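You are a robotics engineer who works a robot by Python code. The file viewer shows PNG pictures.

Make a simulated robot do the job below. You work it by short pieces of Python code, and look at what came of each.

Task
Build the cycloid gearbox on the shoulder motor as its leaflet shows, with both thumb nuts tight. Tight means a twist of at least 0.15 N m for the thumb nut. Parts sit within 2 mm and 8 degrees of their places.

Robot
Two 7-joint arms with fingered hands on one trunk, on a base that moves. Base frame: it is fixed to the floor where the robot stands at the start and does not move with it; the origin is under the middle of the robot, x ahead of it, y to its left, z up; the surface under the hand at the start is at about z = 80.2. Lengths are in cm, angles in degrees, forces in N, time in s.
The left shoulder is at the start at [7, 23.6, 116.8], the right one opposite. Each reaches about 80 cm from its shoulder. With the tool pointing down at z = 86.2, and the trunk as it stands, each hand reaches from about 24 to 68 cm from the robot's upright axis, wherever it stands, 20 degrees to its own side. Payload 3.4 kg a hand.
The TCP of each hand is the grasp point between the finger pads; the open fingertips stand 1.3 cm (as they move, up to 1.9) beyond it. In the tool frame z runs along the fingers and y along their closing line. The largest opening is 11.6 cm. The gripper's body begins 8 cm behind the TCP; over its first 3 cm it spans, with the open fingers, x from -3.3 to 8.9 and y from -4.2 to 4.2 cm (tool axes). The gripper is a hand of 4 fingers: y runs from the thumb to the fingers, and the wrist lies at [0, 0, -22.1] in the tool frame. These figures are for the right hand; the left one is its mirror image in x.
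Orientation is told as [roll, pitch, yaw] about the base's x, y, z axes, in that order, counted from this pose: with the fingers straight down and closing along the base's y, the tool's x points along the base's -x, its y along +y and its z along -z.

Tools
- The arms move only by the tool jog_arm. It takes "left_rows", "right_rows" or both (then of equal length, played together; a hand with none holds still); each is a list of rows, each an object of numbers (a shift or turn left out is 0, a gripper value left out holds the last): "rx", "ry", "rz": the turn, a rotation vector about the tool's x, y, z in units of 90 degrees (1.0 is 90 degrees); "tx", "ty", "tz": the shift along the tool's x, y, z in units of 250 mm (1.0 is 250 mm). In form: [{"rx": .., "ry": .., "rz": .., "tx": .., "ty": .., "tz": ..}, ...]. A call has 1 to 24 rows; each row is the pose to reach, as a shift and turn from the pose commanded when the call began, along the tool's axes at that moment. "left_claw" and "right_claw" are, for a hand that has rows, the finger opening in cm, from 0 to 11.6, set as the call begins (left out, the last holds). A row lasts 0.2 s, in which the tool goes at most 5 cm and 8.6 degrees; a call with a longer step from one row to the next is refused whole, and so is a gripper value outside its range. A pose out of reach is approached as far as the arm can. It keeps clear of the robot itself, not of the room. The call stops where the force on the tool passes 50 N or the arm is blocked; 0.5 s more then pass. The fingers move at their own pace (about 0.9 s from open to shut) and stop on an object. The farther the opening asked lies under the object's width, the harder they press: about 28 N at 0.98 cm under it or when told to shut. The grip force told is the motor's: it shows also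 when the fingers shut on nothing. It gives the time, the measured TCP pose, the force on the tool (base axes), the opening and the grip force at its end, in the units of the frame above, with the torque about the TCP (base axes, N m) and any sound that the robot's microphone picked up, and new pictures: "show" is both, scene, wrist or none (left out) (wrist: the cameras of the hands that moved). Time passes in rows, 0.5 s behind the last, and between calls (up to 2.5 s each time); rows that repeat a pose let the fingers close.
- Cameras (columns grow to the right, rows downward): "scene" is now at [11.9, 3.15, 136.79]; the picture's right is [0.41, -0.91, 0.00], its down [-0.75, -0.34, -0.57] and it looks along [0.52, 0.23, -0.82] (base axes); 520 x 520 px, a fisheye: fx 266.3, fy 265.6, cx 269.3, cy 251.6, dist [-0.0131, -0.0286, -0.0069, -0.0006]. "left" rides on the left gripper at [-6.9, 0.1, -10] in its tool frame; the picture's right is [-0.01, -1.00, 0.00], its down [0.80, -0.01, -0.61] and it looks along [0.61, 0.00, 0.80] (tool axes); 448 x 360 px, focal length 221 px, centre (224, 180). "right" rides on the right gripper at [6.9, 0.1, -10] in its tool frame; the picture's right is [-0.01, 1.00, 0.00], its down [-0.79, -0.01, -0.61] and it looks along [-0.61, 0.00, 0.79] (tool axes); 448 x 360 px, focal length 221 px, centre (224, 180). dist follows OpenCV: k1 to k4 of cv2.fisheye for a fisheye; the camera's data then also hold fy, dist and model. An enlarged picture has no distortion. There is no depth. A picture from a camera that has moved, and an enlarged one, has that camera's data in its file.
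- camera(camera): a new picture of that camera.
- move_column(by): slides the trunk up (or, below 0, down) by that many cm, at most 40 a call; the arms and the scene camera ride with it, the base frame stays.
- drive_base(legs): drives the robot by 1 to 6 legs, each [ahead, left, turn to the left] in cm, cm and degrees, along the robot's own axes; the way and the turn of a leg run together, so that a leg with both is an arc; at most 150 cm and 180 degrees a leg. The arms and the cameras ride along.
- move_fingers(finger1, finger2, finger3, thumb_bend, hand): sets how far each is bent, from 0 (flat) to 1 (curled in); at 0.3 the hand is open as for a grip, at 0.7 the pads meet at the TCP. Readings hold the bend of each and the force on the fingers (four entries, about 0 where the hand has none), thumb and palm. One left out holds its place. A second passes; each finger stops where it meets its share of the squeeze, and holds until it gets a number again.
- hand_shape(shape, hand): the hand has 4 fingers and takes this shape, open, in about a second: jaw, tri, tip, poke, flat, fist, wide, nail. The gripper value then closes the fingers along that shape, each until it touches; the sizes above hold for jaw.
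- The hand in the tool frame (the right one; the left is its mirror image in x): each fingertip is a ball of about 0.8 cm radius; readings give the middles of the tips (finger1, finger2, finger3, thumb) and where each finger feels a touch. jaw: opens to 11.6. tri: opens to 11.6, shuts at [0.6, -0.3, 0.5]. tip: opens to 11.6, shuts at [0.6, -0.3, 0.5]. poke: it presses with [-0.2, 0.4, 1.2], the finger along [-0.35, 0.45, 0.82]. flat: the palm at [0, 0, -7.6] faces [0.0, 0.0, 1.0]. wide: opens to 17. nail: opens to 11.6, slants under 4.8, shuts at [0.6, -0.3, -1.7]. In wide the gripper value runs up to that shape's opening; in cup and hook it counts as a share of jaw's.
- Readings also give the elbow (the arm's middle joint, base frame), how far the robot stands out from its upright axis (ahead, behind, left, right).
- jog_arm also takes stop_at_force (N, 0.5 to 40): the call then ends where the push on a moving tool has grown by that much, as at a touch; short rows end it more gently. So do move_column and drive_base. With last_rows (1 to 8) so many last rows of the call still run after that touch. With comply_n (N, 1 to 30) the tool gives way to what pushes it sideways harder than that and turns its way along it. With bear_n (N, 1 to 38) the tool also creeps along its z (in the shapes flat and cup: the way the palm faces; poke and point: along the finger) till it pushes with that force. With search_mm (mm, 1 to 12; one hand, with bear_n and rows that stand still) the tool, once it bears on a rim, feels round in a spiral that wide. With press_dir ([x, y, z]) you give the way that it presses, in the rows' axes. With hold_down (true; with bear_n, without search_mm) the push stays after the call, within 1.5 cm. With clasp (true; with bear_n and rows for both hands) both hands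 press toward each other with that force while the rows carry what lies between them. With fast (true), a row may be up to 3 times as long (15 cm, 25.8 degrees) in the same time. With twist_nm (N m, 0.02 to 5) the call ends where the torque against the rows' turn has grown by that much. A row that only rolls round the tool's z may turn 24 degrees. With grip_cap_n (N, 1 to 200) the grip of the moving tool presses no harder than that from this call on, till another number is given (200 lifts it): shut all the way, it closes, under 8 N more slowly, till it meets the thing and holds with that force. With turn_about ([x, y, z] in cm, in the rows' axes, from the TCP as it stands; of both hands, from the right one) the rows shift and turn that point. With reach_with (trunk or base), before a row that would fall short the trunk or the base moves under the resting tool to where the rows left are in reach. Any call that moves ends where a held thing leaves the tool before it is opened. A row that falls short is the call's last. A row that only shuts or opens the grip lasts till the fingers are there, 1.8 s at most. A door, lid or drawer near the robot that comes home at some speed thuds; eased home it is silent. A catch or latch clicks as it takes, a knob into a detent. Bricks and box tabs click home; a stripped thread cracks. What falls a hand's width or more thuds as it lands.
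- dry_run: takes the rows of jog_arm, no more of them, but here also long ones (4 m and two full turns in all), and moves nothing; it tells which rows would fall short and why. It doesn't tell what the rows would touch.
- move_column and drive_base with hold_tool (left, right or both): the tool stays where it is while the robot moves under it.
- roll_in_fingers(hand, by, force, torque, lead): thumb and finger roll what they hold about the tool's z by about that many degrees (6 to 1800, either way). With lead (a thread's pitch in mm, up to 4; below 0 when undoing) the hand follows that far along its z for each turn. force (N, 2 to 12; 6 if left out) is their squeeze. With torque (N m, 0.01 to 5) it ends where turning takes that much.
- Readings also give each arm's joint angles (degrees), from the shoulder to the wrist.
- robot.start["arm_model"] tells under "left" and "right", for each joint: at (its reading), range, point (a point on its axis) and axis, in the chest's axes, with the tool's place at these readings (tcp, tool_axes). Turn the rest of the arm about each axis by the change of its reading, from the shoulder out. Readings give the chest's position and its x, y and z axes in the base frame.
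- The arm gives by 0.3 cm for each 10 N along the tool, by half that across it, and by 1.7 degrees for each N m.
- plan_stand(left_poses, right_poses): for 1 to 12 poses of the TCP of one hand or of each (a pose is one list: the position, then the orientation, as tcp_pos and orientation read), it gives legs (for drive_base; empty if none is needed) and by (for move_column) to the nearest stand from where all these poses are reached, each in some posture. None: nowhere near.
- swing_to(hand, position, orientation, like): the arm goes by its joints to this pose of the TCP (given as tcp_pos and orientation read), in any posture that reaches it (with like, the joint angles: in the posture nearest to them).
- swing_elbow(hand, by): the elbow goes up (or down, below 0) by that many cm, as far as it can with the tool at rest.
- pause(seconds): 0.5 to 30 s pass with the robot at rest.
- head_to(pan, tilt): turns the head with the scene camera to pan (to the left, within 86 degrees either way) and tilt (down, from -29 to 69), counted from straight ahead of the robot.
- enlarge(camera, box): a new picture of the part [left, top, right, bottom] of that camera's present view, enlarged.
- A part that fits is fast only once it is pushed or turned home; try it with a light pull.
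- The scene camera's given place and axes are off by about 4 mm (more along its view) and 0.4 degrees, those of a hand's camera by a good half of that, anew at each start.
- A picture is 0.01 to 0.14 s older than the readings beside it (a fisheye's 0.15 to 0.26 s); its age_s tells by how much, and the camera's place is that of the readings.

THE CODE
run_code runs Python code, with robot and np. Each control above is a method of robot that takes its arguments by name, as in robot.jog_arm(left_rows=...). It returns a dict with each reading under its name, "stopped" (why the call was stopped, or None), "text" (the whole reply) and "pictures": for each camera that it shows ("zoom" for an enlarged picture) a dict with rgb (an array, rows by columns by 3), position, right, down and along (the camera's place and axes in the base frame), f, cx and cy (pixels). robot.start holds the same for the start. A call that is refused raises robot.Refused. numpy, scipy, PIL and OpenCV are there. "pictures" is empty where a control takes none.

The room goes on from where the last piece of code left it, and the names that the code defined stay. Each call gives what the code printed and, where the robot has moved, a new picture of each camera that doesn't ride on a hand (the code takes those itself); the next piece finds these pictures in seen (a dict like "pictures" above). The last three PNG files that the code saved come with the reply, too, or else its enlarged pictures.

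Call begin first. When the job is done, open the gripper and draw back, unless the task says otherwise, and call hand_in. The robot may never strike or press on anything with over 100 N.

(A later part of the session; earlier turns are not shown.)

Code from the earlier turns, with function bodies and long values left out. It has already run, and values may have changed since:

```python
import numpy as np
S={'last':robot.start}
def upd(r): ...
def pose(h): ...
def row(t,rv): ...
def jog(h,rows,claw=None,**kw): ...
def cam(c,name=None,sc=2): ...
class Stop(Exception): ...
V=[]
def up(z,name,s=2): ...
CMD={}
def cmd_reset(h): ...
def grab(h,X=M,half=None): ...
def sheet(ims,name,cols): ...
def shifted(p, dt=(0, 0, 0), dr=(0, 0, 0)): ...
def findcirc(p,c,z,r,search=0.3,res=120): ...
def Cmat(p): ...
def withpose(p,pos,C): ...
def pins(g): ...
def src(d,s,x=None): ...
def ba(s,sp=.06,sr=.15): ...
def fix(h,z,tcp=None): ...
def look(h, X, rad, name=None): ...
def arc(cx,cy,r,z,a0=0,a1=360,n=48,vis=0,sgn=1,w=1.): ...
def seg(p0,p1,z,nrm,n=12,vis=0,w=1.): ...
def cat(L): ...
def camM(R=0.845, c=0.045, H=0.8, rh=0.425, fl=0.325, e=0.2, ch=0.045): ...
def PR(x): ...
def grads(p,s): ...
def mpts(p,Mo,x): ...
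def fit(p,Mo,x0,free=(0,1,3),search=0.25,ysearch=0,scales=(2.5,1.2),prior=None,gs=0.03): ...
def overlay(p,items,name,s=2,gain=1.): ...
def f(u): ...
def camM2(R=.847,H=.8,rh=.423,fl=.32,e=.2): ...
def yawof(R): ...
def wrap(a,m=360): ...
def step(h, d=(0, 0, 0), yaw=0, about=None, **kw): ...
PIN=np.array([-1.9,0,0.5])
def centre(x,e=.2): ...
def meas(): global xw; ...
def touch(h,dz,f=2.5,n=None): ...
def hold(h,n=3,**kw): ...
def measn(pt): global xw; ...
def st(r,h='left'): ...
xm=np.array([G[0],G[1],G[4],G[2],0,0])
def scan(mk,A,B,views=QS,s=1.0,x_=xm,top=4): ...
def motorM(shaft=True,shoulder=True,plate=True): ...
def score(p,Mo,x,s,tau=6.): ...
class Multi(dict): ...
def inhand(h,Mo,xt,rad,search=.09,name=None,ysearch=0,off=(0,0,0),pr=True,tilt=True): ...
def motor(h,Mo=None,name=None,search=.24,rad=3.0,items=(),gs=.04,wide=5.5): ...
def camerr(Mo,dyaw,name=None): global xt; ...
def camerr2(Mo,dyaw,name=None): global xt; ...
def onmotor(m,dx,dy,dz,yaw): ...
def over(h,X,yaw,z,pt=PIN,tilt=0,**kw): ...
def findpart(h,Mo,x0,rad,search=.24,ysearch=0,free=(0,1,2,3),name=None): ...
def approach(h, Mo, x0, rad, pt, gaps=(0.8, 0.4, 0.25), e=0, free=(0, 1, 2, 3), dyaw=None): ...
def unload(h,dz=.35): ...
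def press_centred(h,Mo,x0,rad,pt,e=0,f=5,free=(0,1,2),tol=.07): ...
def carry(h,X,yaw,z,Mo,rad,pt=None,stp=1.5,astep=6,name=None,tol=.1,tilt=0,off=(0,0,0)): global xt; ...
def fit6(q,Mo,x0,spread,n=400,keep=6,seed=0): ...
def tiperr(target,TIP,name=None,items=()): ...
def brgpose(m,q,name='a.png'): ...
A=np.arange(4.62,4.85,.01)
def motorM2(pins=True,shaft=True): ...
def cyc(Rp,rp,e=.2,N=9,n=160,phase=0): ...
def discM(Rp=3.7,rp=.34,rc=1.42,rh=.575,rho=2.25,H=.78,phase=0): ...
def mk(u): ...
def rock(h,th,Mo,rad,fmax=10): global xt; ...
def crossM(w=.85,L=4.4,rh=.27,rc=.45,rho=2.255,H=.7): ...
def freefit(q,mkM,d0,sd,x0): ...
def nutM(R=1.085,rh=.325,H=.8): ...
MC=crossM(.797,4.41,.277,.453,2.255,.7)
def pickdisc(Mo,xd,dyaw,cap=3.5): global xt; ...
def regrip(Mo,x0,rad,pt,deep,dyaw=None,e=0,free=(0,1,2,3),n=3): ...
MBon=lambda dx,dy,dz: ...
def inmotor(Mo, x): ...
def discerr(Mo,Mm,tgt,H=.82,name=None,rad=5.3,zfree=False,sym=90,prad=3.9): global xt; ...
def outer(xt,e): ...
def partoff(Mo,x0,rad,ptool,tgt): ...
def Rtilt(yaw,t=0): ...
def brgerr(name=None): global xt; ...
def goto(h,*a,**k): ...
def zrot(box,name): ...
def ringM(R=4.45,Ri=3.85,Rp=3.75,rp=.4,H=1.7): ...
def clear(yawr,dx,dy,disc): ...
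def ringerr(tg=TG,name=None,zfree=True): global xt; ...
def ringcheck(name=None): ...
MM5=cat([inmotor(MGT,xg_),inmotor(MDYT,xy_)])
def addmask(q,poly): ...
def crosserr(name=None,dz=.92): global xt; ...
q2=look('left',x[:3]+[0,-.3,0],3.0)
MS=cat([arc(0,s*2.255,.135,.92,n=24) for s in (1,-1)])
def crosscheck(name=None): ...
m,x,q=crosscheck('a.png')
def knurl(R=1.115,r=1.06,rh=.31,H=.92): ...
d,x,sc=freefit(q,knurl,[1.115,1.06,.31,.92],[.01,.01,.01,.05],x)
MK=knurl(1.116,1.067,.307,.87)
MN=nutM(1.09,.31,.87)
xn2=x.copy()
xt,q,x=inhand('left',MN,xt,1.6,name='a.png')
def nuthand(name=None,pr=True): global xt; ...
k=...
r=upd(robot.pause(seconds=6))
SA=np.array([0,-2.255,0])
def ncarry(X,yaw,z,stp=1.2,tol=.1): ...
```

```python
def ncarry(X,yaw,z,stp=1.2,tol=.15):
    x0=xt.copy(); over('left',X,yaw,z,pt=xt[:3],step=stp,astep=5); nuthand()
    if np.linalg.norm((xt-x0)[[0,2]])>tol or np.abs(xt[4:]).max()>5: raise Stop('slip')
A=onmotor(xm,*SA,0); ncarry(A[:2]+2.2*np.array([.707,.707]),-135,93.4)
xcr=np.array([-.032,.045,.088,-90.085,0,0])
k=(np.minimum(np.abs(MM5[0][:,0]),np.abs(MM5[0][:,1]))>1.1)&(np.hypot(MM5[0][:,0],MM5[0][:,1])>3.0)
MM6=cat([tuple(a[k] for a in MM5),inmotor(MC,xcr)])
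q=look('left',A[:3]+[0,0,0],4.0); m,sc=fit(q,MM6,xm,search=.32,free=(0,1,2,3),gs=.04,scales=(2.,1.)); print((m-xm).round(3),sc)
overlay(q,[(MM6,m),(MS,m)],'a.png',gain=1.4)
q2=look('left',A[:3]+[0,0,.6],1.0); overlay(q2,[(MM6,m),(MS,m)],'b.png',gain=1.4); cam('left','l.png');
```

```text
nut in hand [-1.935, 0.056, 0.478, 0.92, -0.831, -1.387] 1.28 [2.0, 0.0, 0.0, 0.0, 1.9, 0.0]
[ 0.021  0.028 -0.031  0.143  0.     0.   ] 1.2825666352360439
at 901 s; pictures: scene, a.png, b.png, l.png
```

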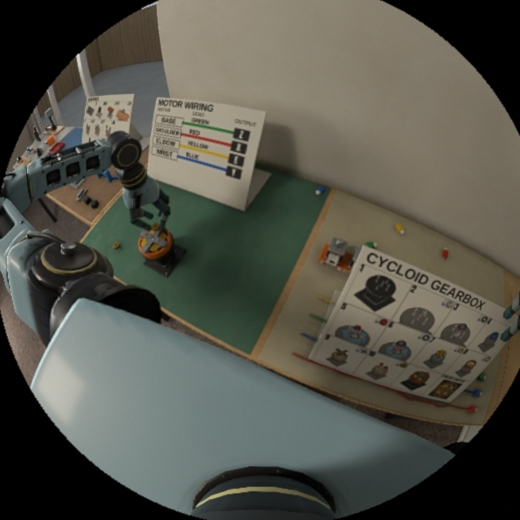

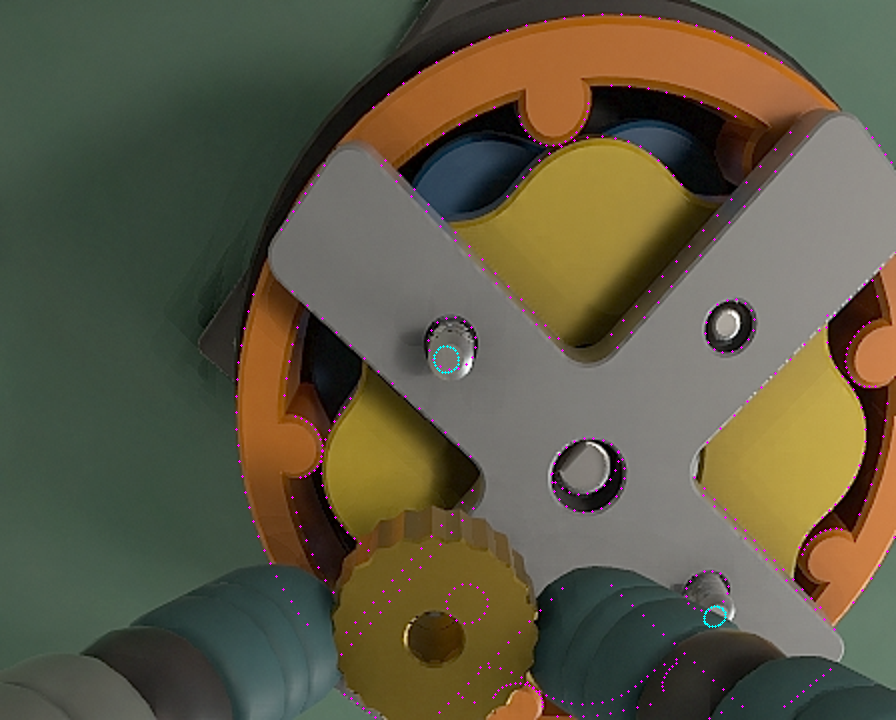

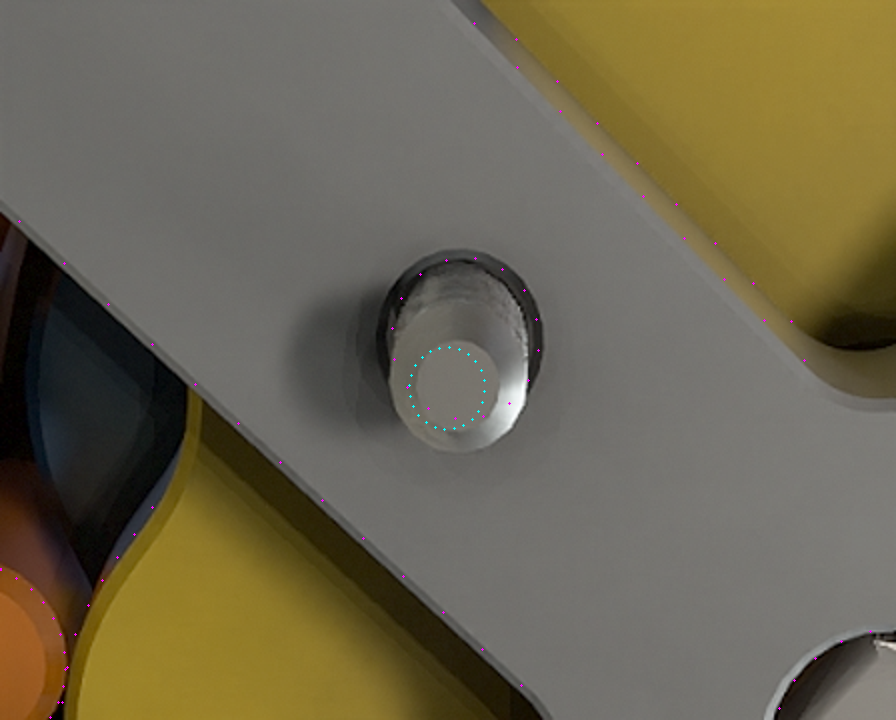

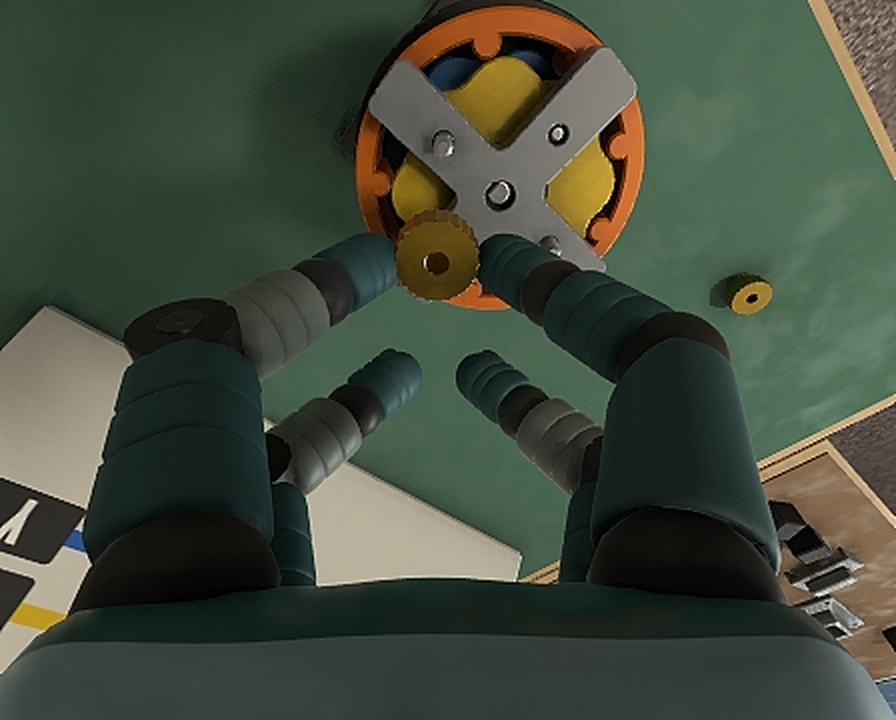

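```python
SO=np.array([-.033,.02,0])
PN=[(390,225),(410,203),(465,203),(485,228),(520,228),(570,258),(640,275),(896,380),(896,720),(0,720),(0,380),(240,275),(310,258),(360,228)]
def motor6(St,name=None,items=(),mask=True,search=.32):
    q=look('left',onmotor(xm,*St,0)[:3],4.5)
    if mask: addmask(q,PN)
    m,sc=fit(q,MM6,xm,search=search,free=(0,1,2,3),gs=.04,scales=(2.,1.))
    if name: overlay(q,[(MM6,m)]+list(items),name,gain=1.4)
    return m,sc,q
def nuterr(St,name=None):
    x,q=nuthand(pr=False); m,sc,q=motor6(St,name,[(MK,x)])
    T=onmotor(m,*(St+SO+[0,0,.92]),0); e=T[:3]-(x[:3]+PR(x)@[0,0,-.96])
    print('xt',xt.round(2),'motor',(m-xm)[:4].round(3),round(sc,2),'\n    err',e.round(3),'tilt',x[4:].round(2),S['last']['left_wrist_force'],S['last']['left_tcp_pos']); return e
over('left',A,-135,93.2,pt=xt[:3],step=.8); e=nuterr(SA)
step('left',[e[0]*.7,e[1]*.7,e[2]+.45],step=.4,stop_at_force=3); e=nuterr(SA)
step('left',[e[0]*.6,e[1]*.6,e[2]+.15],step=.3,stop_at_force=3); e=nuterr(SA,'a.png'); nuthand('b.png');
```

```text
xt [-1.95  0.07  0.44  1.   -0.69 -0.97] motor [0.065 0.013 0.034 0.256] 0.68 
    err [-0.097 -0.034 -1.228] tilt [-0.59 -1.39] [0.4, 0.6, 0.2] [34.16, 47.81, 93.19]
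xt [-1.94  0.06  0.45  0.97 -0.97 -1.71] motor [ 0.048 -0.022 -0.014  0.168] 0.6 
    err [ 0.007  0.085 -0.456] tilt [-1.02 -2.08] [0.5, 0.0, -0.4] [34.0, 47.66, 92.41]
xt [-1.93  0.06  0.48  1.05 -0.93 -1.37] motor [ 0.019 -0.17   0.013 -0.004] 0.57 
    err [ 0.068  0.022 -0.058] tilt [-0.79 -1.7 ] [0.1, -0.4, -0.7] [33.95, 47.58, 92.05]
nut in hand [-1.936, 0.056, 0.475, 1.105, -0.957, -1.303] 1.26 [2.0, 0.0, 0.0, 0.1, 2.0, 0.0]
at 904 s; pictures: scene, a.png, b.png
```

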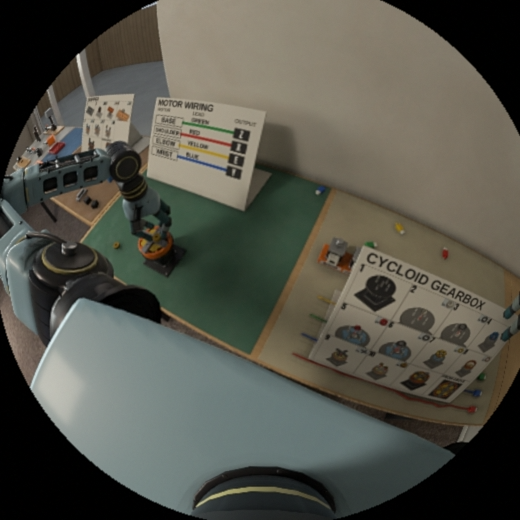

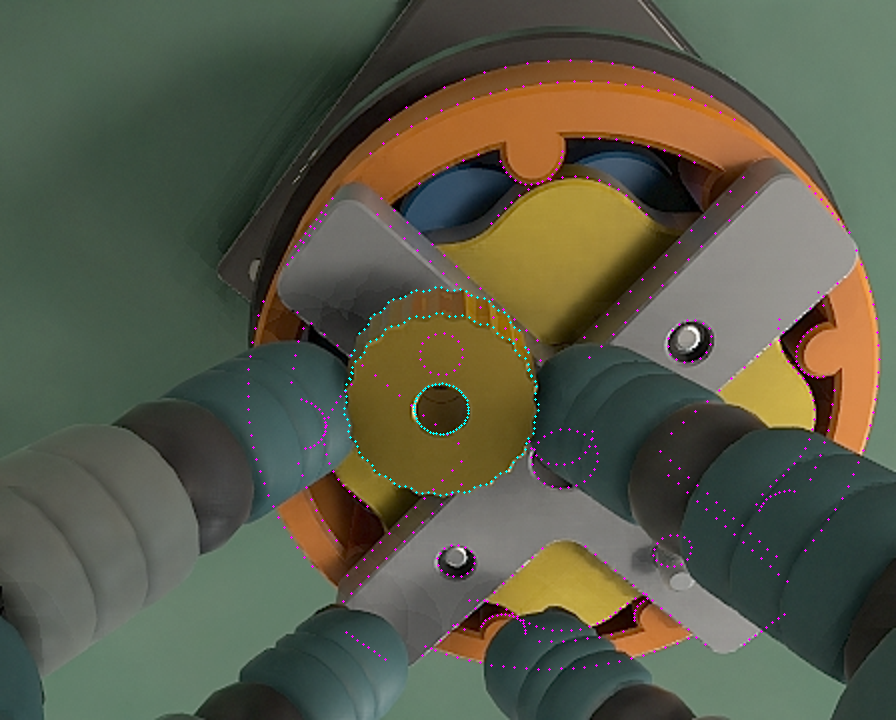

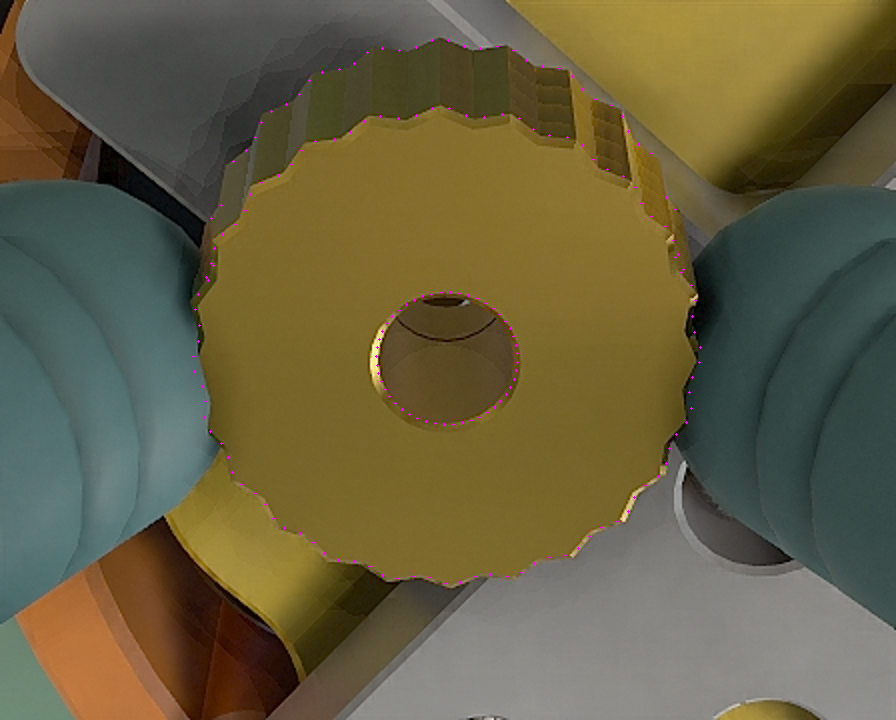

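```python
step('left',[e[0]*.6,e[1]*.6,0],stop_at_force=3); e=nuterr(SA)
r=touch('left',.3,f=1.5,n=6); st(r); e=nuterr(SA)
if not r['stopped']: r=touch('left',.3,f=1.5,n=6); st(r); e=nuterr(SA)
nuthand('b.png');
```

```text
xt [-1.93  0.06  0.48  1.16 -0.96 -1.21] motor [0.018 0.082 0.039 0.107] 0.58 
    err [-0.004 -0.027 -0.098] tilt [-0.63 -1.68] [-0.4, 0.5, -0.1] [34.06, 47.91, 92.14]
t 905.7 stop stopped in row 4 (left hand): the force on the tool changed by as much as was asked; the commanded pose now lies on the row's line, as far along as the tool got pos [34.07, 47.53, 92.11] ori [0.4, -0.2, -134.7] F [-0.3, 0.2, 1.9] T [0.0, 0.05, -0.01] w 1.8 gf 2.2
z 92.11 Fz [-0.3, 0.2, 1.9] w 1.8 gf 2.2 ff [2.0, 0.0, 0.0, 0.0, 2.4, 0.1] 
   tips [[-1.92, 1.8, 0.36], [1.95, 1.34, 0.29], [1.89, -1.22, 0.29], [-1.78, -1.69, 0.47]] 
   touch [[-2.0, 1.05, 0.37], None, None, [-1.91, -0.99, 0.52]]
xt [-1.95  0.05  0.42  1.26 -0.84 -0.17] motor [ 0.039 -0.119  0.063  0.066] 0.58 
    err [-0.024  0.103 -0.029] tilt [ 0.03 -0.82] [-0.3, 0.2, 1.9] [34.07, 47.53, 92.11]
nut in hand [-1.95, 0.046, 0.415, 1.3, -0.779, -0.219] 1.26 [2.0, 0.0, 0.0, 0.0, 2.4, 0.1]
at 906 s; pictures: scene, b.png
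```

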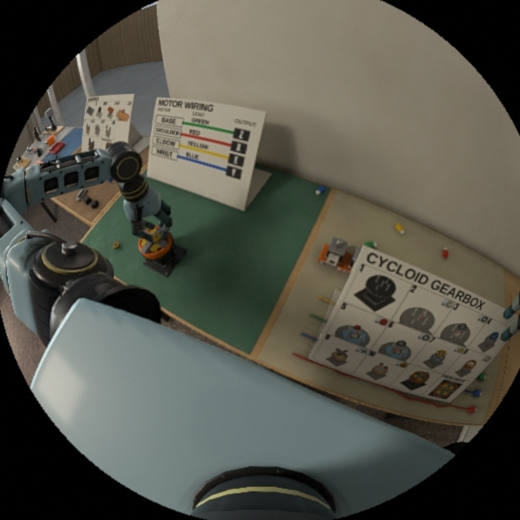

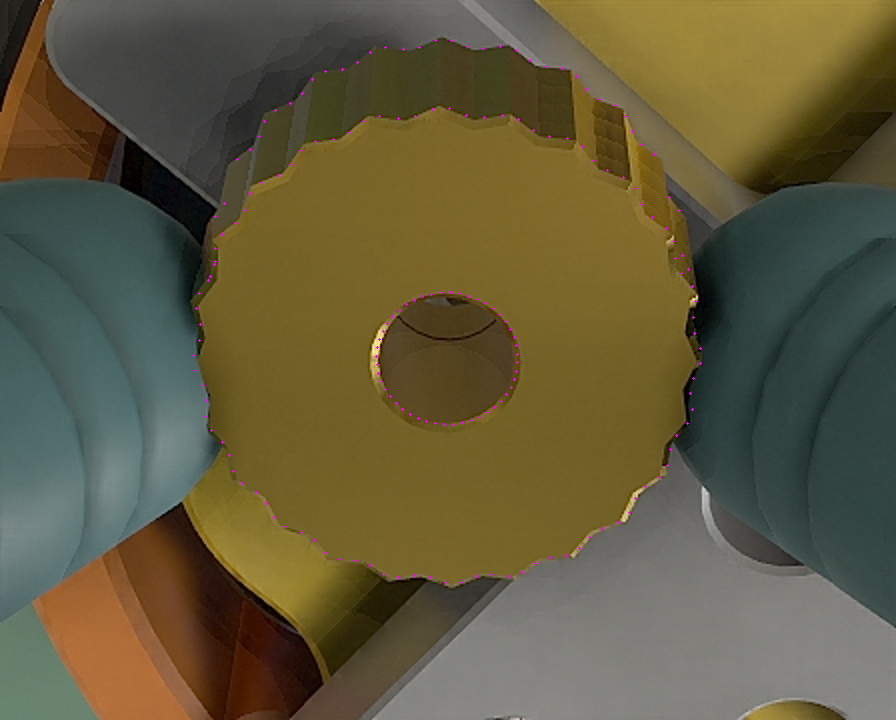

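```python
print(CMD['left'][0],pose('left')[0])
step('left',[-.02,.08,0]); e=nuterr(SA)
if np.abs(e[:2]).max()>.05: step('left',[e[0]*.6,e[1]*.6,0]); e=nuterr(SA)
r=hold('left',6,bear_n=1.5); st(r); e=nuterr(SA)
nuthand('b.png');
```

```text
[34.02949557 47.78512928 92.11      ] [34.07 47.53 92.11]
xt [-1.94  0.05  0.46  1.32  0.12 -1.17] motor [ 0.036 -0.112  0.069  0.085] 0.57 
    err [-0.02  0.08 -0.03] tilt [-1.35 -0.87] [-0.3, 0.2, 0.6] [34.05, 47.58, 92.15]
xt [-1.94  0.05  0.48  1.05 -0.96 -1.25] motor [ 0.061 -0.068  0.048  0.085] 0.57 
    err [ 0.011 -0.008 -0.059] tilt [-0.67 -1.72] [0.2, 0.2, -0.4] [33.99, 47.78, 92.08]
z 91.73 Fz [0.1, 0.15, -0.27] w 1.84 gf 2.6 ff [1.7, 0.0, 0.0, 0.0, 1.6, 0.1] 
   tips [[-1.99, 1.88, 0.49], [2.01, 1.49, 0.38], [2.01, -1.4, 0.36], [-1.79, -1.64, 0.46]] 
   touch [[-1.9, 1.24, 0.54], None, None, [-1.82, -1.03, 0.43]]
xt [-1.85  0.14  0.48 -3.57 -2.57  0.93] motor [ 0.053 -0.002  0.037  0.047] 0.56 
    err [-0.073 -0.101  0.219] tilt [ 1.98 -1.29] [-0.1, 0.2, -0.6] [34.1, 47.83, 91.73]
nut in hand [-1.853, 0.137, 0.476, -3.576, -2.618, 0.851] 1.2 [1.7, 0.0, 0.0, 0.0, 1.6, 0.1]
at 909 s; pictures: scene, b.png
```

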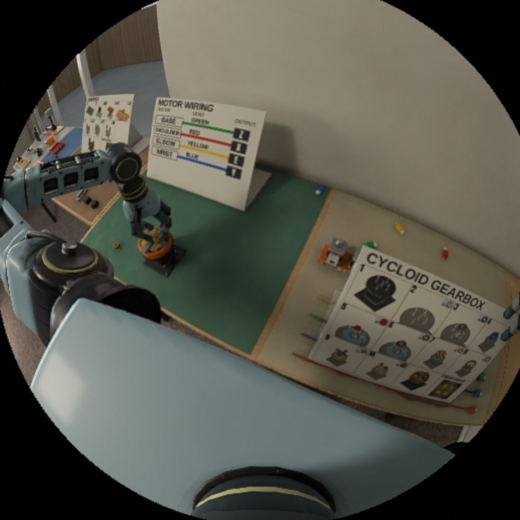

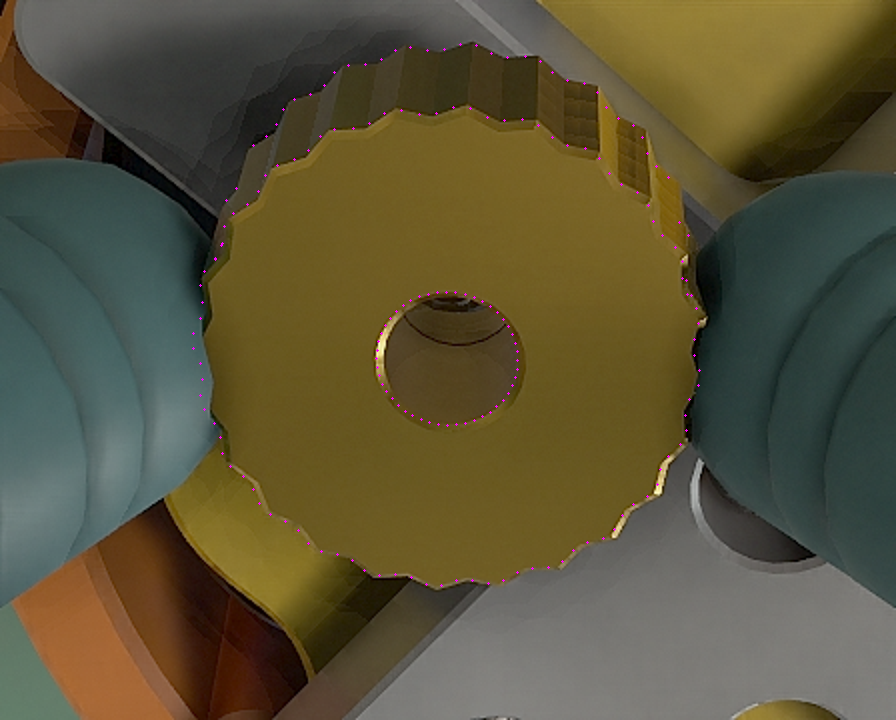

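```python
cmd_reset('left'); step('left',[-.04,-.05,0]); e=nuterr(SA)
r=hold('left',6,bear_n=1.5); st(r); e=nuterr(SA); print(r['text'][:600])
nuthand('b.png');
```

```text
xt [-1.86  0.1   0.47 -3.77 -2.02  0.58] motor [ 0.054 -0.004  0.037  0.038] 0.56 
    err [-0.051 -0.113  0.206] tilt [ 1.35 -1.16] [-0.4, -0.7, -1.2] [34.1, 47.83, 91.74]
z 91.69 Fz [0.4, 0.32, -0.21] w 1.79 gf 2.5 ff [2.4, 0.0, 0.1, 0.0, 2.1, 0.1] 
   tips [[-1.99, 1.88, 0.49], [1.92, 1.28, 0.37], [1.92, -1.24, 0.24], [-1.79, -1.64, 0.46]] 
   touch [[-1.95, 1.15, 0.49], None, None, [-1.78, -0.97, 0.39]]
xt [-1.8   0.1   0.44 -3.58 -0.35 -0.14] motor [-0.006 -0.028  0.063  0.185] 0.54 
    err [-0.079 -0.072  0.333] tilt [-0.27 -0.47] [1.8, 1.1, 0.8] [33.92, 47.77, 91.69]
t: 910.7
left_tcp_pos: [33.92, 47.77, 91.69]
left_orientation: [0.4, -0.2, -134.6]
left_wrist_force: [1.8, 1.1, 0.8]
left_mean force: [0.4, 0.32, -0.21]
left_torque: [-0.05, 0.02, 0.02]
left_grip_width: 1.79
left_gripper_force: 2.5
left_shape: jaw
left_bend: [0.63, 0.67, 0.68, 0.64]
left_finger forces: [2.4, 0.0, 0.1, 0.0, 2.1, 0.1]
left_fingertips: [[-1.99, 1.88, 0.49], [1.92, 1.28, 0.37], [1.92, -1.24, 0.24], [-1.79, -1.64, 0.46]]
left_touch: [[-1.95, 1.15, 0.49], -, -, [-1.78, -0.97, 0.39]]
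left_joint angles: [46.5, 112.4, -71.2, 125.0, 90.7, -62.8, -29.1]
left_elbow: [7.03, 52.45, 127.46]

nut in hand [-1.788, 0.105, 0.466, -3.758, -0.36, 0.077] 1.28 [2.4, 0.0, 0.1, 0.0, 2.1, 0.1]
at 911 s; pictures: scene, b.png
```

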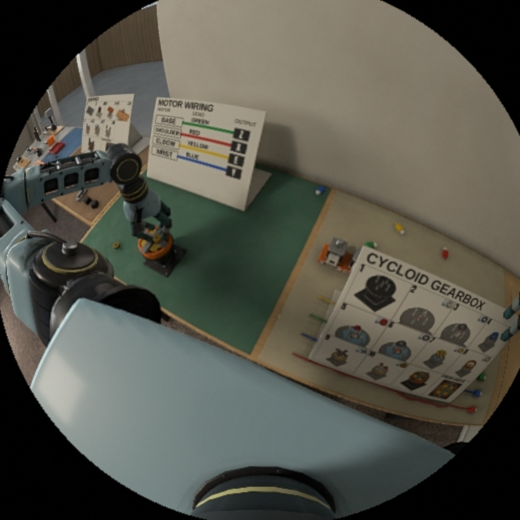

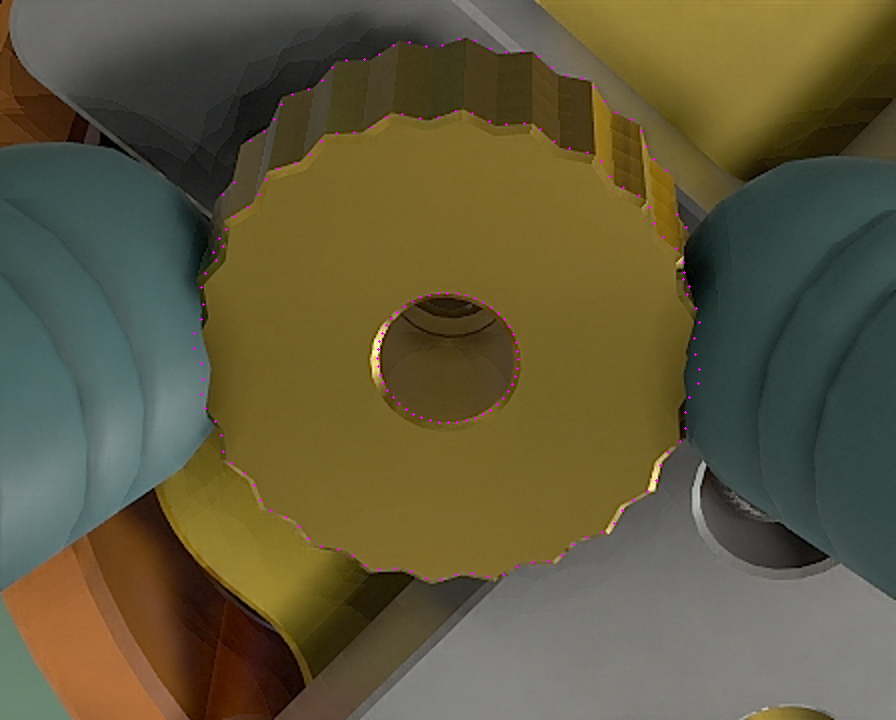

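```python
def turn(deg,about,per=6.,dz=0.,d=(0,0),hold=1,**kw):
    # deg>0: clockwise from above; about: tool point; dz: down; d: base xy shift over the stroke
    p,R=pose('left'); n=int(np.ceil(abs(deg)/per)); n=max(n,1)
    ax=R.T@np.array([0,0,-1.]); t=R.T@np.array([d[0],d[1],-dz])
    rows=[row(t*(i+1)/n,ax*np.radians(deg)*(i+1)/n) for i in range(n)]; rows+=[rows[-1]]*min(hold,24-n)
    r=jog('left',rows,turn_about=[float(a) for a in about],**kw); cmd_reset('left'); return r
def rep(r):
    print('  t',r['t'],'stop',r['stopped'],'ori',r['left_orientation'],'F',r['left_wrist_force'],'T',r['left_torque'],'ff',[r['left_finger forces'][i] for i in (0,1,2,4)],'w',r['left_grip_width'],[ (k,v) for k,v in r.items() if 'sound' in k or 'hear' in k])
cmd_reset('left'); step('left',[.09,.05,0]); e=nuterr(SA)
for i in range(2):
    r=turn(30,[-1.88,.1,.5],per=5,bear_n=1.5); rep(r); e=nuterr(SA)
nuthand('b.png');
```

```text
xt [-1.8   0.09  0.45 -3.75 -0.44  0.17] motor [-0.008 -0.031  0.074  0.207] 0.53 
    err [-0.082 -0.081  0.365] tilt [ 0.  -0.3] [1.1, 0.7, 0.6] [33.94, 47.77, 91.68]
  t 913.0 stop None ori [0.0, -0.2, -164.7] F [-1.0, -0.5, 0.9] T [-0.03, 0.02, 0.04] ff [2.7, 0.1, 0.0, 2.6] w 1.79 []
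xt [-1.85  0.1   0.41 -1.16 -0.29 -0.14] motor [ 0.027 -0.028  0.046  0.008] 0.7 
    err [-0.109 -0.033  0.356] tilt [-0.08 -0.15] [-1.0, -0.5, 0.9] [34.57, 46.93, 91.61]
  t 914.8 stop None ori [0.3, -0.4, 165.3] F [-1.4, -0.7, 1.5] T [0.01, 0.03, 0.04] ff [2.9, 0.1, 0.0, 2.6] w 1.79 []
xt [-1.85  0.1   0.41 -0.61 -0.53 -0.15] motor [0.04  0.088 0.053 0.071] 0.75 
    err [-0.111  0.015  0.373] tilt [-0.41 -0.01] [-1.4, -0.7, 1.5] [34.74, 46.0, 91.59]
nut in hand [-1.848, 0.104, 0.403, -0.449, -0.427, -0.118] 1.38 [2.9, 0.1, 0.0, 0.0, 2.6, 0.0]
at 915 s; pictures: scene, b.png
```

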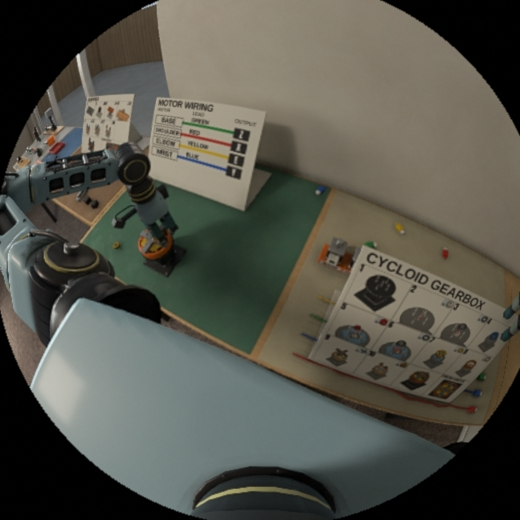

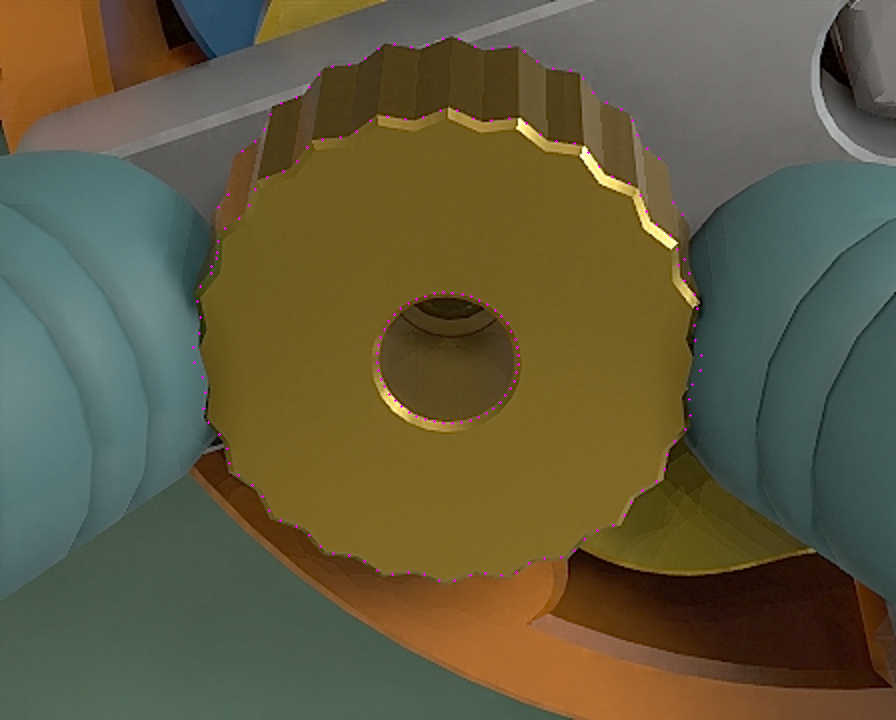

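```python
MK=knurl(1.116*.98,1.067*.98,.30,.86); MN=nutM(1.07,.305,.86); xt[:3]=[-1.95,.1,.2]
e=nuterr(SA)
for i in range(4):
    r=turn(30,[-1.9,.1,.5],per=5,bear_n=1.5); rep(r); e=nuterr(SA)
print(r['left_joint angles'],r["left joints allow a turn about the tool's z of"])
nuthand('b.png'); cam('left','l.png');
```

```text
xt [-1.94  0.1   0.21 -0.58 -0.68 -0.12] motor [0.04  0.088 0.054 0.065] 0.74 
    err [-0.024 -0.014  0.176] tilt [-0.41 -0.17] [-1.4, -0.7, 1.5] [34.74, 46.0, 91.59]
  t 916.6 stop None ori [0.2, -0.3, 135.1] F [1.2, -1.4, 1.3] T [0.02, 0.03, 0.04] ff [2.7, 0.0, 0.0, 2.6] w 1.81 []
xt [-1.93  0.1   0.19 -0.22 -0.62  0.13] motor [ 0.096 -0.026 -0.059  0.183] 0.87 
    err [-0.002 -0.014  0.15 ] tilt [-0.22 -0.16] [1.2, -1.4, 1.3] [34.2, 45.05, 91.47]
  t 918.4 stop None ori [0.3, -0.6, 105.3] F [0.2, -1.2, 0.2] T [0.0, 0.0, 0.0] ff [3.0, 0.0, 0.0, 2.2] w 1.8 []
xt [-1.9   0.13  0.19  0.04 -0.89  0.2 ] motor [ 0.022  0.014 -0.05   0.06 ] 0.79 
    err [-0.011 -0.02   0.175] tilt [-0.31 -0.05] [0.2, -1.2, 0.2] [33.45, 44.68, 91.48]
  t 920.2 stop None ori [0.2, -0.6, 75.2] F [-0.4, 0.7, 1.2] T [0.03, 0.05, 0.03] ff [2.8, 0.0, 0.0, 2.6] w 1.8 []
xt [-1.92  0.12  0.16  0.71 -0.96  0.28] motor [ 0.09   0.009  0.02  -0.049] 0.84 
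    err [-0.022 -0.009  0.188] tilt [-0.39 -0.02] [-0.4, 0.7, 1.2] [32.4, 44.45, 91.46]
  t 920.7 stop None ori [0.2, -0.6, 73.8] F [-0.1, -0.2, 1.5] T [0.01, 0.03, 0.01] ff [2.9, 0.0, 0.1, 2.6] w 1.8 []
xt [-1.91  0.12  0.16  0.8  -0.87  0.27] motor [ 0.085 -0.007  0.016  0.085] 0.83 
    err [-0.017 -0.005  0.189] tilt [-0.26  0.07] [-0.1, -0.2, 1.5] [32.35, 44.47, 91.46]
[40.9, 114.5, -67.7, 133.1, 87.0, -60.4, -172.3] [0.0, -340.0]
nut in hand [-1.911, 0.119, 0.152, 0.719, -0.895, 0.099] 1.47 [2.9, 0.0, 0.1, 0.0, 2.6, 0.0]
at 921 s; pictures: scene, b.png, l.png
```

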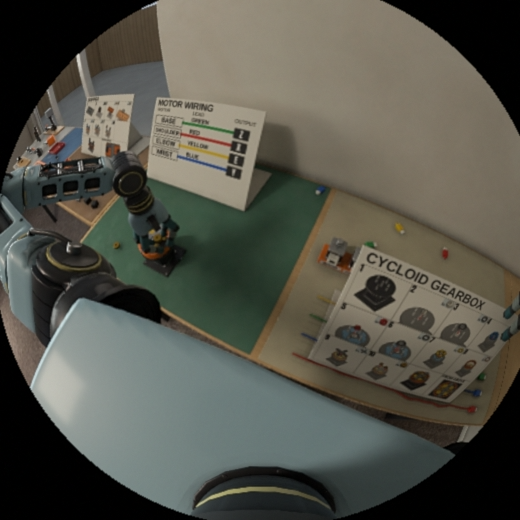

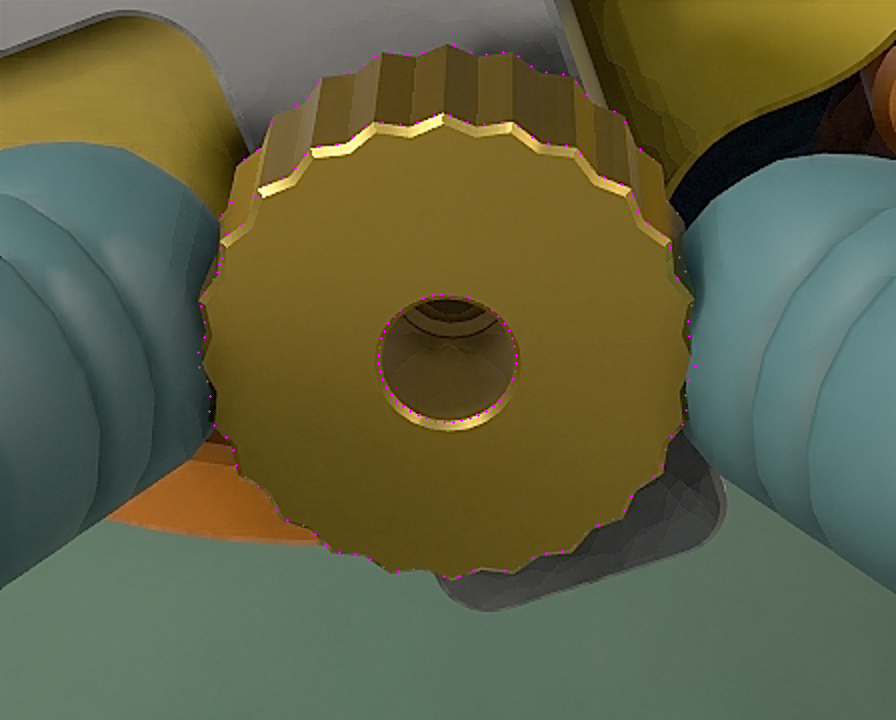

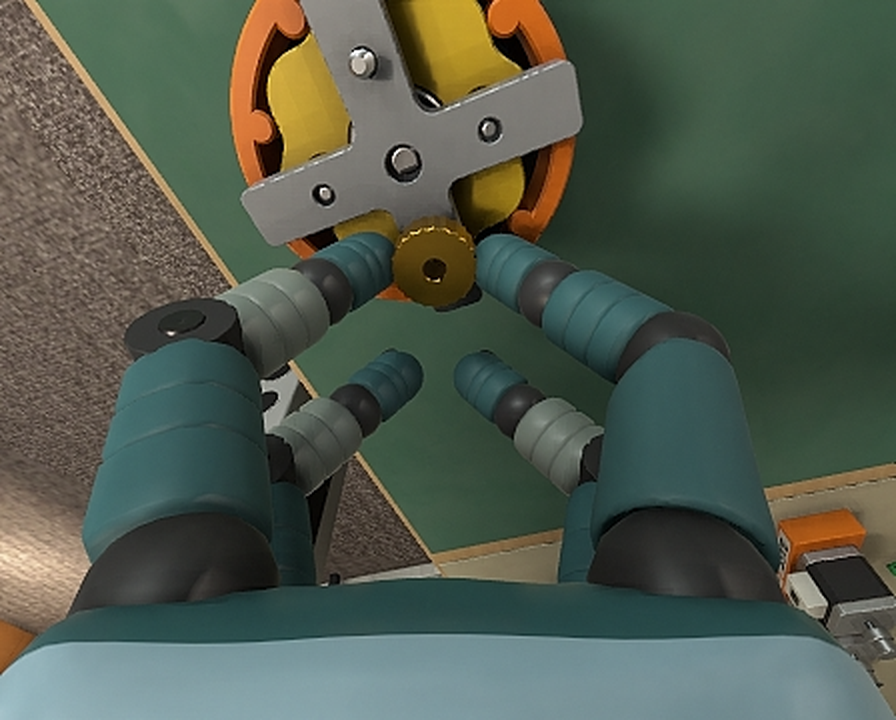

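```python
cmd_reset('left')
for i in range(2):
    step('left',[0,0,.1]); r=hold('left',3); st(r); e=nuterr(SA)
```

```text
z 91.51 Fz [-0.52, -0.11, -0.09] w 1.8 gf 2.8 ff [2.7, 0.0, 0.0, 0.0, 2.3, 0.1] 
   tips [[-1.99, 1.88, 0.49], [1.92, 1.28, 0.37], [1.92, -1.24, 0.24], [-1.88, -1.56, 0.44]] 
   touch [[-1.9, 1.18, 0.48], None, None, [-1.76, -1.05, 0.4]]
xt [-1.92  0.12  0.2   0.73 -0.8  -0.12] motor [ 0.08  -0.008  0.017  0.061] 0.84 
    err [-0.019 -0.013  0.183] tilt [-0.17  0.42] [-0.6, -0.6, 0.3] [32.35, 44.46, 91.51]
z 91.69 Fz [0.06, -0.58, -0.77] w 1.68 gf 2.5 ff [1.8, 0.1, 0.1, 0.1, 2.1, 0.0] 
   tips [[-1.92, 1.8, 0.38], [1.86, 1.46, 0.38], [1.91, -1.37, 0.33], [-1.83, -1.71, 0.52]] 
   touch [[-1.88, 1.14, 0.39], None, None, [-1.72, -0.94, 0.49]]
xt [-1.89  0.07  0.25  0.61 -0.89  0.03] motor [0.006 0.017 0.092 0.11 ] 0.83 
    err [-0.016 -0.011  0.193] tilt [-0.34  0.21] [0.3, -0.5, -0.3] [32.35, 44.51, 91.69]
at 924 s; pictures: scene, 2367_zoom.png, 2373_zoom.png, 2375_zoom.png
```

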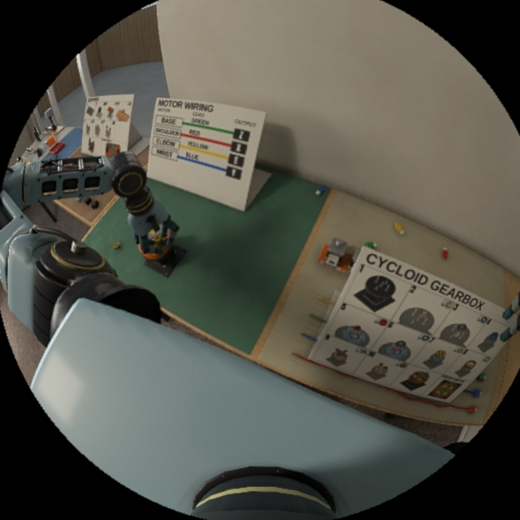

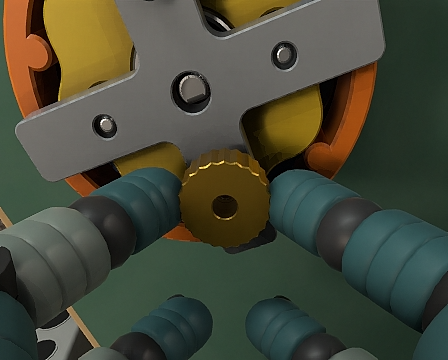

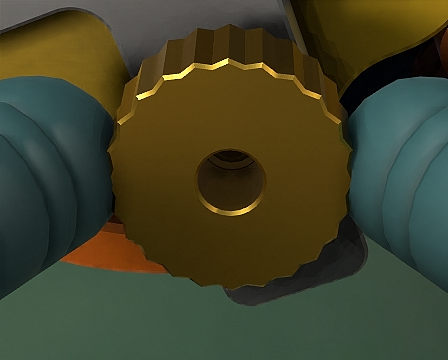

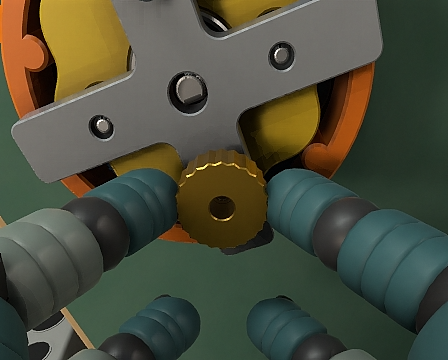

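```python
def nutsee(St,zguess,name=None):
    # nut on its stud: returns its place in the tool frame and the gap under it
    m,sc,q=motor6(St); T=onmotor(m,*(St+SO+[0,0,zguess]),0)
    q=look('left',T[:3],1.5); p,R=q['tool']
    x,s=fit(q,MN,np.r_[T[:3],0,0,0],search=.09,free=(0,1,2))
    x,s=max([fit(q,MK,np.r_[x[:3],a,0,0],search=0,free=(0,1,2,3),scales=(2.,1.2)) for a in (0,5,10)],key=lambda t:t[1])
    # height from the ray's nearest point to the stud's axis
    d=x[:3]-q['position']; u=(T[:2]-q['position'][:2])@d[:2]/(d[:2]@d[:2]); X=q['position']+u*d
    if name: overlay(q,[(MK,x)],name,gain=1.5)
    return R.T@(X-p), X[2]-m[2], x[2]-m[2], x[3]%15, s, (p,R)
TOT={}
def curyaw(): 
    y=S['last']['left_orientation'][2]; return y-360 if y>30 else y
def centre_nut(St,zt,tol=.09):
    global ZN
    for i in range(4):
        v,z1,z2,ang,s,(p,R)=nutsee(St,ZN); ZN=z1
        d=v-np.array([-1.9,0.03,zt])
        if abs(d[0])<tol and abs(d[1])<tol+.04 and abs(d[2])<.07: break
        step('left',R@d*.75,stop_at_force=4)
    return v,z1,z2,ang,s
def stroke(St,y0,y1,zt,cap=3,claw=1.7,tw=.07,op=3.0,key='A',per=7.5):
    global ZN,V
    r=hold('left',3,claw=op)
    if abs(curyaw()-y0)>2:
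        r=turn(curyaw()-y0,V,per=8.3,stop_at_force=None) if False else turn(curyaw()-y0,V,per=8.3)
        if r['stopped']: rep(r); raise Stop(r['stopped'])
    V,z1,z2,ang,s=centre_nut(St,zt)
    r=hold('left',5,claw=claw,grip_cap_n=cap); ya=curyaw(); F0=r['left_mean force']
    r=turn(ya-y1,V,per=per,twist_nm=tw); TOT[key]=TOT.get(key,0)+ya-curyaw()
    print('top %.3f (%.2f) v'%(z1,z2),V.round(2),'s %.2f'%s,'F0',F0,'total %.0f'%TOT[key]); rep(r); return r
ZN=.92-.19+.96; V=np.array([-1.9,.07,.25]); TOT['A']=150
for i in range(3):
    r=stroke(SA,-137,-282,.15)
    if r['stopped']: break
print(nutsee(SA,ZN,'a.png')[:5])
```

```text
top 1.743 (1.73) v [-1.88  0.01  0.2 ] s 1.39 F0 [-0.56, 0.21, -0.11] total 295
  t 936.8 stop None ori [0.4, -0.2, 77.8] F [-0.1, -0.1, 0.4] T [0.01, 0.01, -0.02] ff [2.6, 0.1, 0.0, 2.7] w 1.77 []
top 1.729 (1.74) v [-1.86  0.03  0.15] s 1.42 F0 [-0.08, -0.14, -0.11] total 441
  t 949.8 stop None ori [0.6, 0.0, 77.8] F [-0.1, 2.0, 0.6] T [0.03, 0.01, 0.06] ff [2.8, 0.0, 0.0, 2.4] w 1.82 []
top 1.692 (1.68) v [-1.86 -0.06  0.17] s 1.41 F0 [-0.25, 0.04, 0.02] total 586
  t 962.5 stop None ori [0.8, 0.2, 77.9] F [2.2, 2.1, -1.0] T [-0.03, -0.04, 0.02] ff [1.6, 0.0, 0.0, 3.4] w 1.91 []
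(array([-1.63076126, -0.13680688,  0.3463869 ]), np.float64(1.5683383800927686), np.float64(1.613166991912209), np.float64(11.43935166763292), np.float64(1.4541663895849755))
at 962 s; pictures: scene, a.png
```

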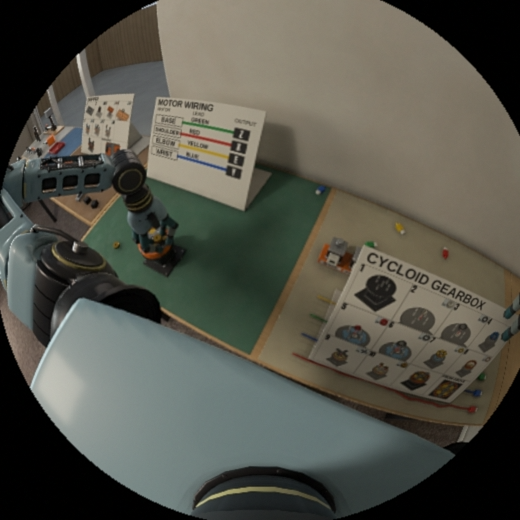

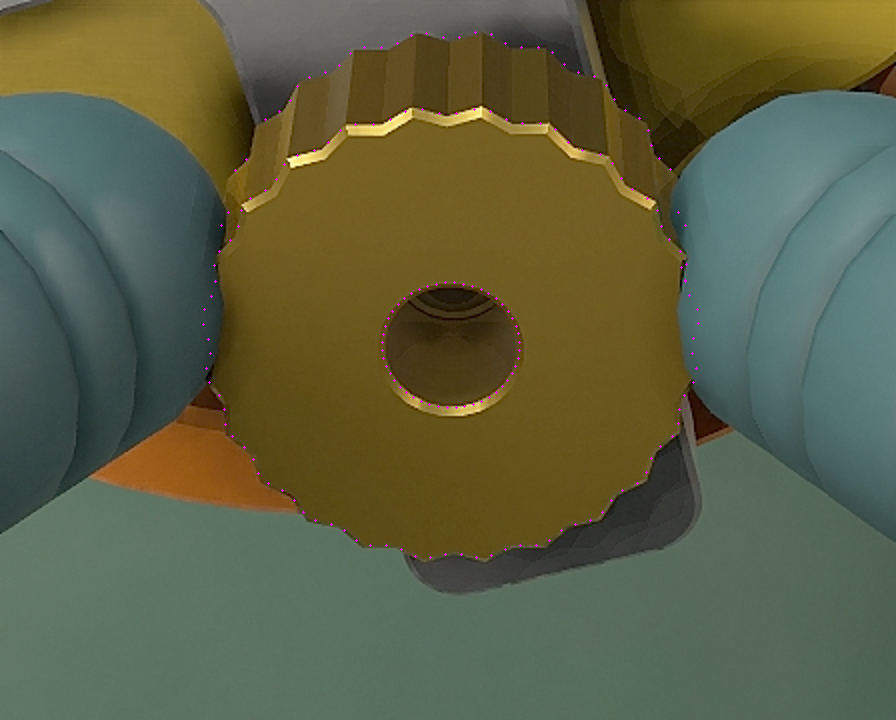

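```python
def level():
    p,R=pose('left'); y=yawof(R); R2=Rtilt(y); pt=np.array([-1.9,0,.5])
    if np.degrees(np.arccos(min(1,-R[2,2])))>.45: goto('left',p+R@pt-R2@pt,R=R2)
def stroke(St,y0,y1,zt,cap=3,claw=1.7,tw=.07,op=3.0,key='A',per=7.5,parts=2,pr=False):
    global ZN,V
    r=hold('left',3,claw=op)
    if abs(curyaw()-y0)>2:
        r=turn(curyaw()-y0,V,per=8.3)
        if r['stopped']: rep(r); raise Stop(r['stopped'])
    level()
    V,z1,z2,ang,s=centre_nut(St,zt)
    r=hold('left',5,claw=claw,grip_cap_n=cap); ya=curyaw(); F0=r['left_mean force']; v=V.copy(); out=[]
    for k in range(parts):
        R=pose('left')[1]; d=R@(v-V)*.7
        r=turn((curyaw()-y1)/(parts-k),v,per=per,twist_nm=tw,d=d[:2]); out.append((r['left_wrist_force'],r['left_torque'][2]))
        v,za,zb,_,_,_=nutsee(St,ZN)
        if r['stopped']: break
    TOT[key]=TOT.get(key,0)+ya-curyaw()
    print('top %.3f (%.2f)/%.3f (%.2f) v'%(z1,z2,za,zb),V.round(2),v.round(2),'s %.2f'%s,'tot %.0f'%TOT[key],out,r['stopped']); V=v; return r
ZN=1.64; V=np.array([-1.7,-.1,.3])
for i in range(6):
    r=stroke(SA,-137,-282,.15)
    if r['stopped']: break
print(nutsee(SA,ZN,'a.png')[:5])
```

```text
top 1.669 (1.67)/1.544 (1.60) v [-1.83  0.04  0.11] [-1.8   0.15  0.22] s 1.43 tot 730 [([-0.5, 0.9, -0.3], 0.04), ([-1.0, -1.0, -0.7], 0.02)] None
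top 1.651 (1.67)/1.529 (1.58) v [-1.83  0.05  0.21] [-1.63  0.07  0.36] s 1.41 tot 875 [([-1.8, -1.2, -0.7], 0.02), ([-2.0, -0.6, 0.3], 0.01)] None
top 1.624 (1.64)/1.501 (1.56) v [-1.85  0.02  0.14] [-1.77  0.01  0.26] s 1.44 tot 1020 [([1.4, 0.6, 0.4], -0.01), ([-1.4, -0.5, 0.4], 0.03)] None
top 1.588 (1.59)/1.501 (1.55) v [-1.91  0.08  0.17] [-2.05 -0.04  0.15] s 1.44 tot 1164 [([-0.7, 1.1, 1.4], -0.05), ([1.1, -0.1, -0.4], -0.01)] None
top 1.592 (1.57)/1.458 (1.50) v [-1.89  0.14  0.2 ] [-1.83  0.13  0.26] s 1.44 tot 1309 [([0.7, -0.7, -0.6], 0.01), ([-1.5, -0.3, 0.2], 0.06)] None
top 1.549 (1.53)/1.441 (1.49) v [-1.98  0.09  0.2 ] [-1.9   0.07  0.27] s 1.45 tot 1454 [([-0.3, 1.1, 1.5], 0.03), ([-1.0, 0.2, -0.2], 0.04)] None
(array([-1.89651509,  0.06554641,  0.2721821 ]), np.float64(1.4411232383715031), np.float64(1.4863668551433733), np.float64(14.25136137533951), np.float64(1.4955454962649122))
at 1043 s; pictures: scene, a.png
```

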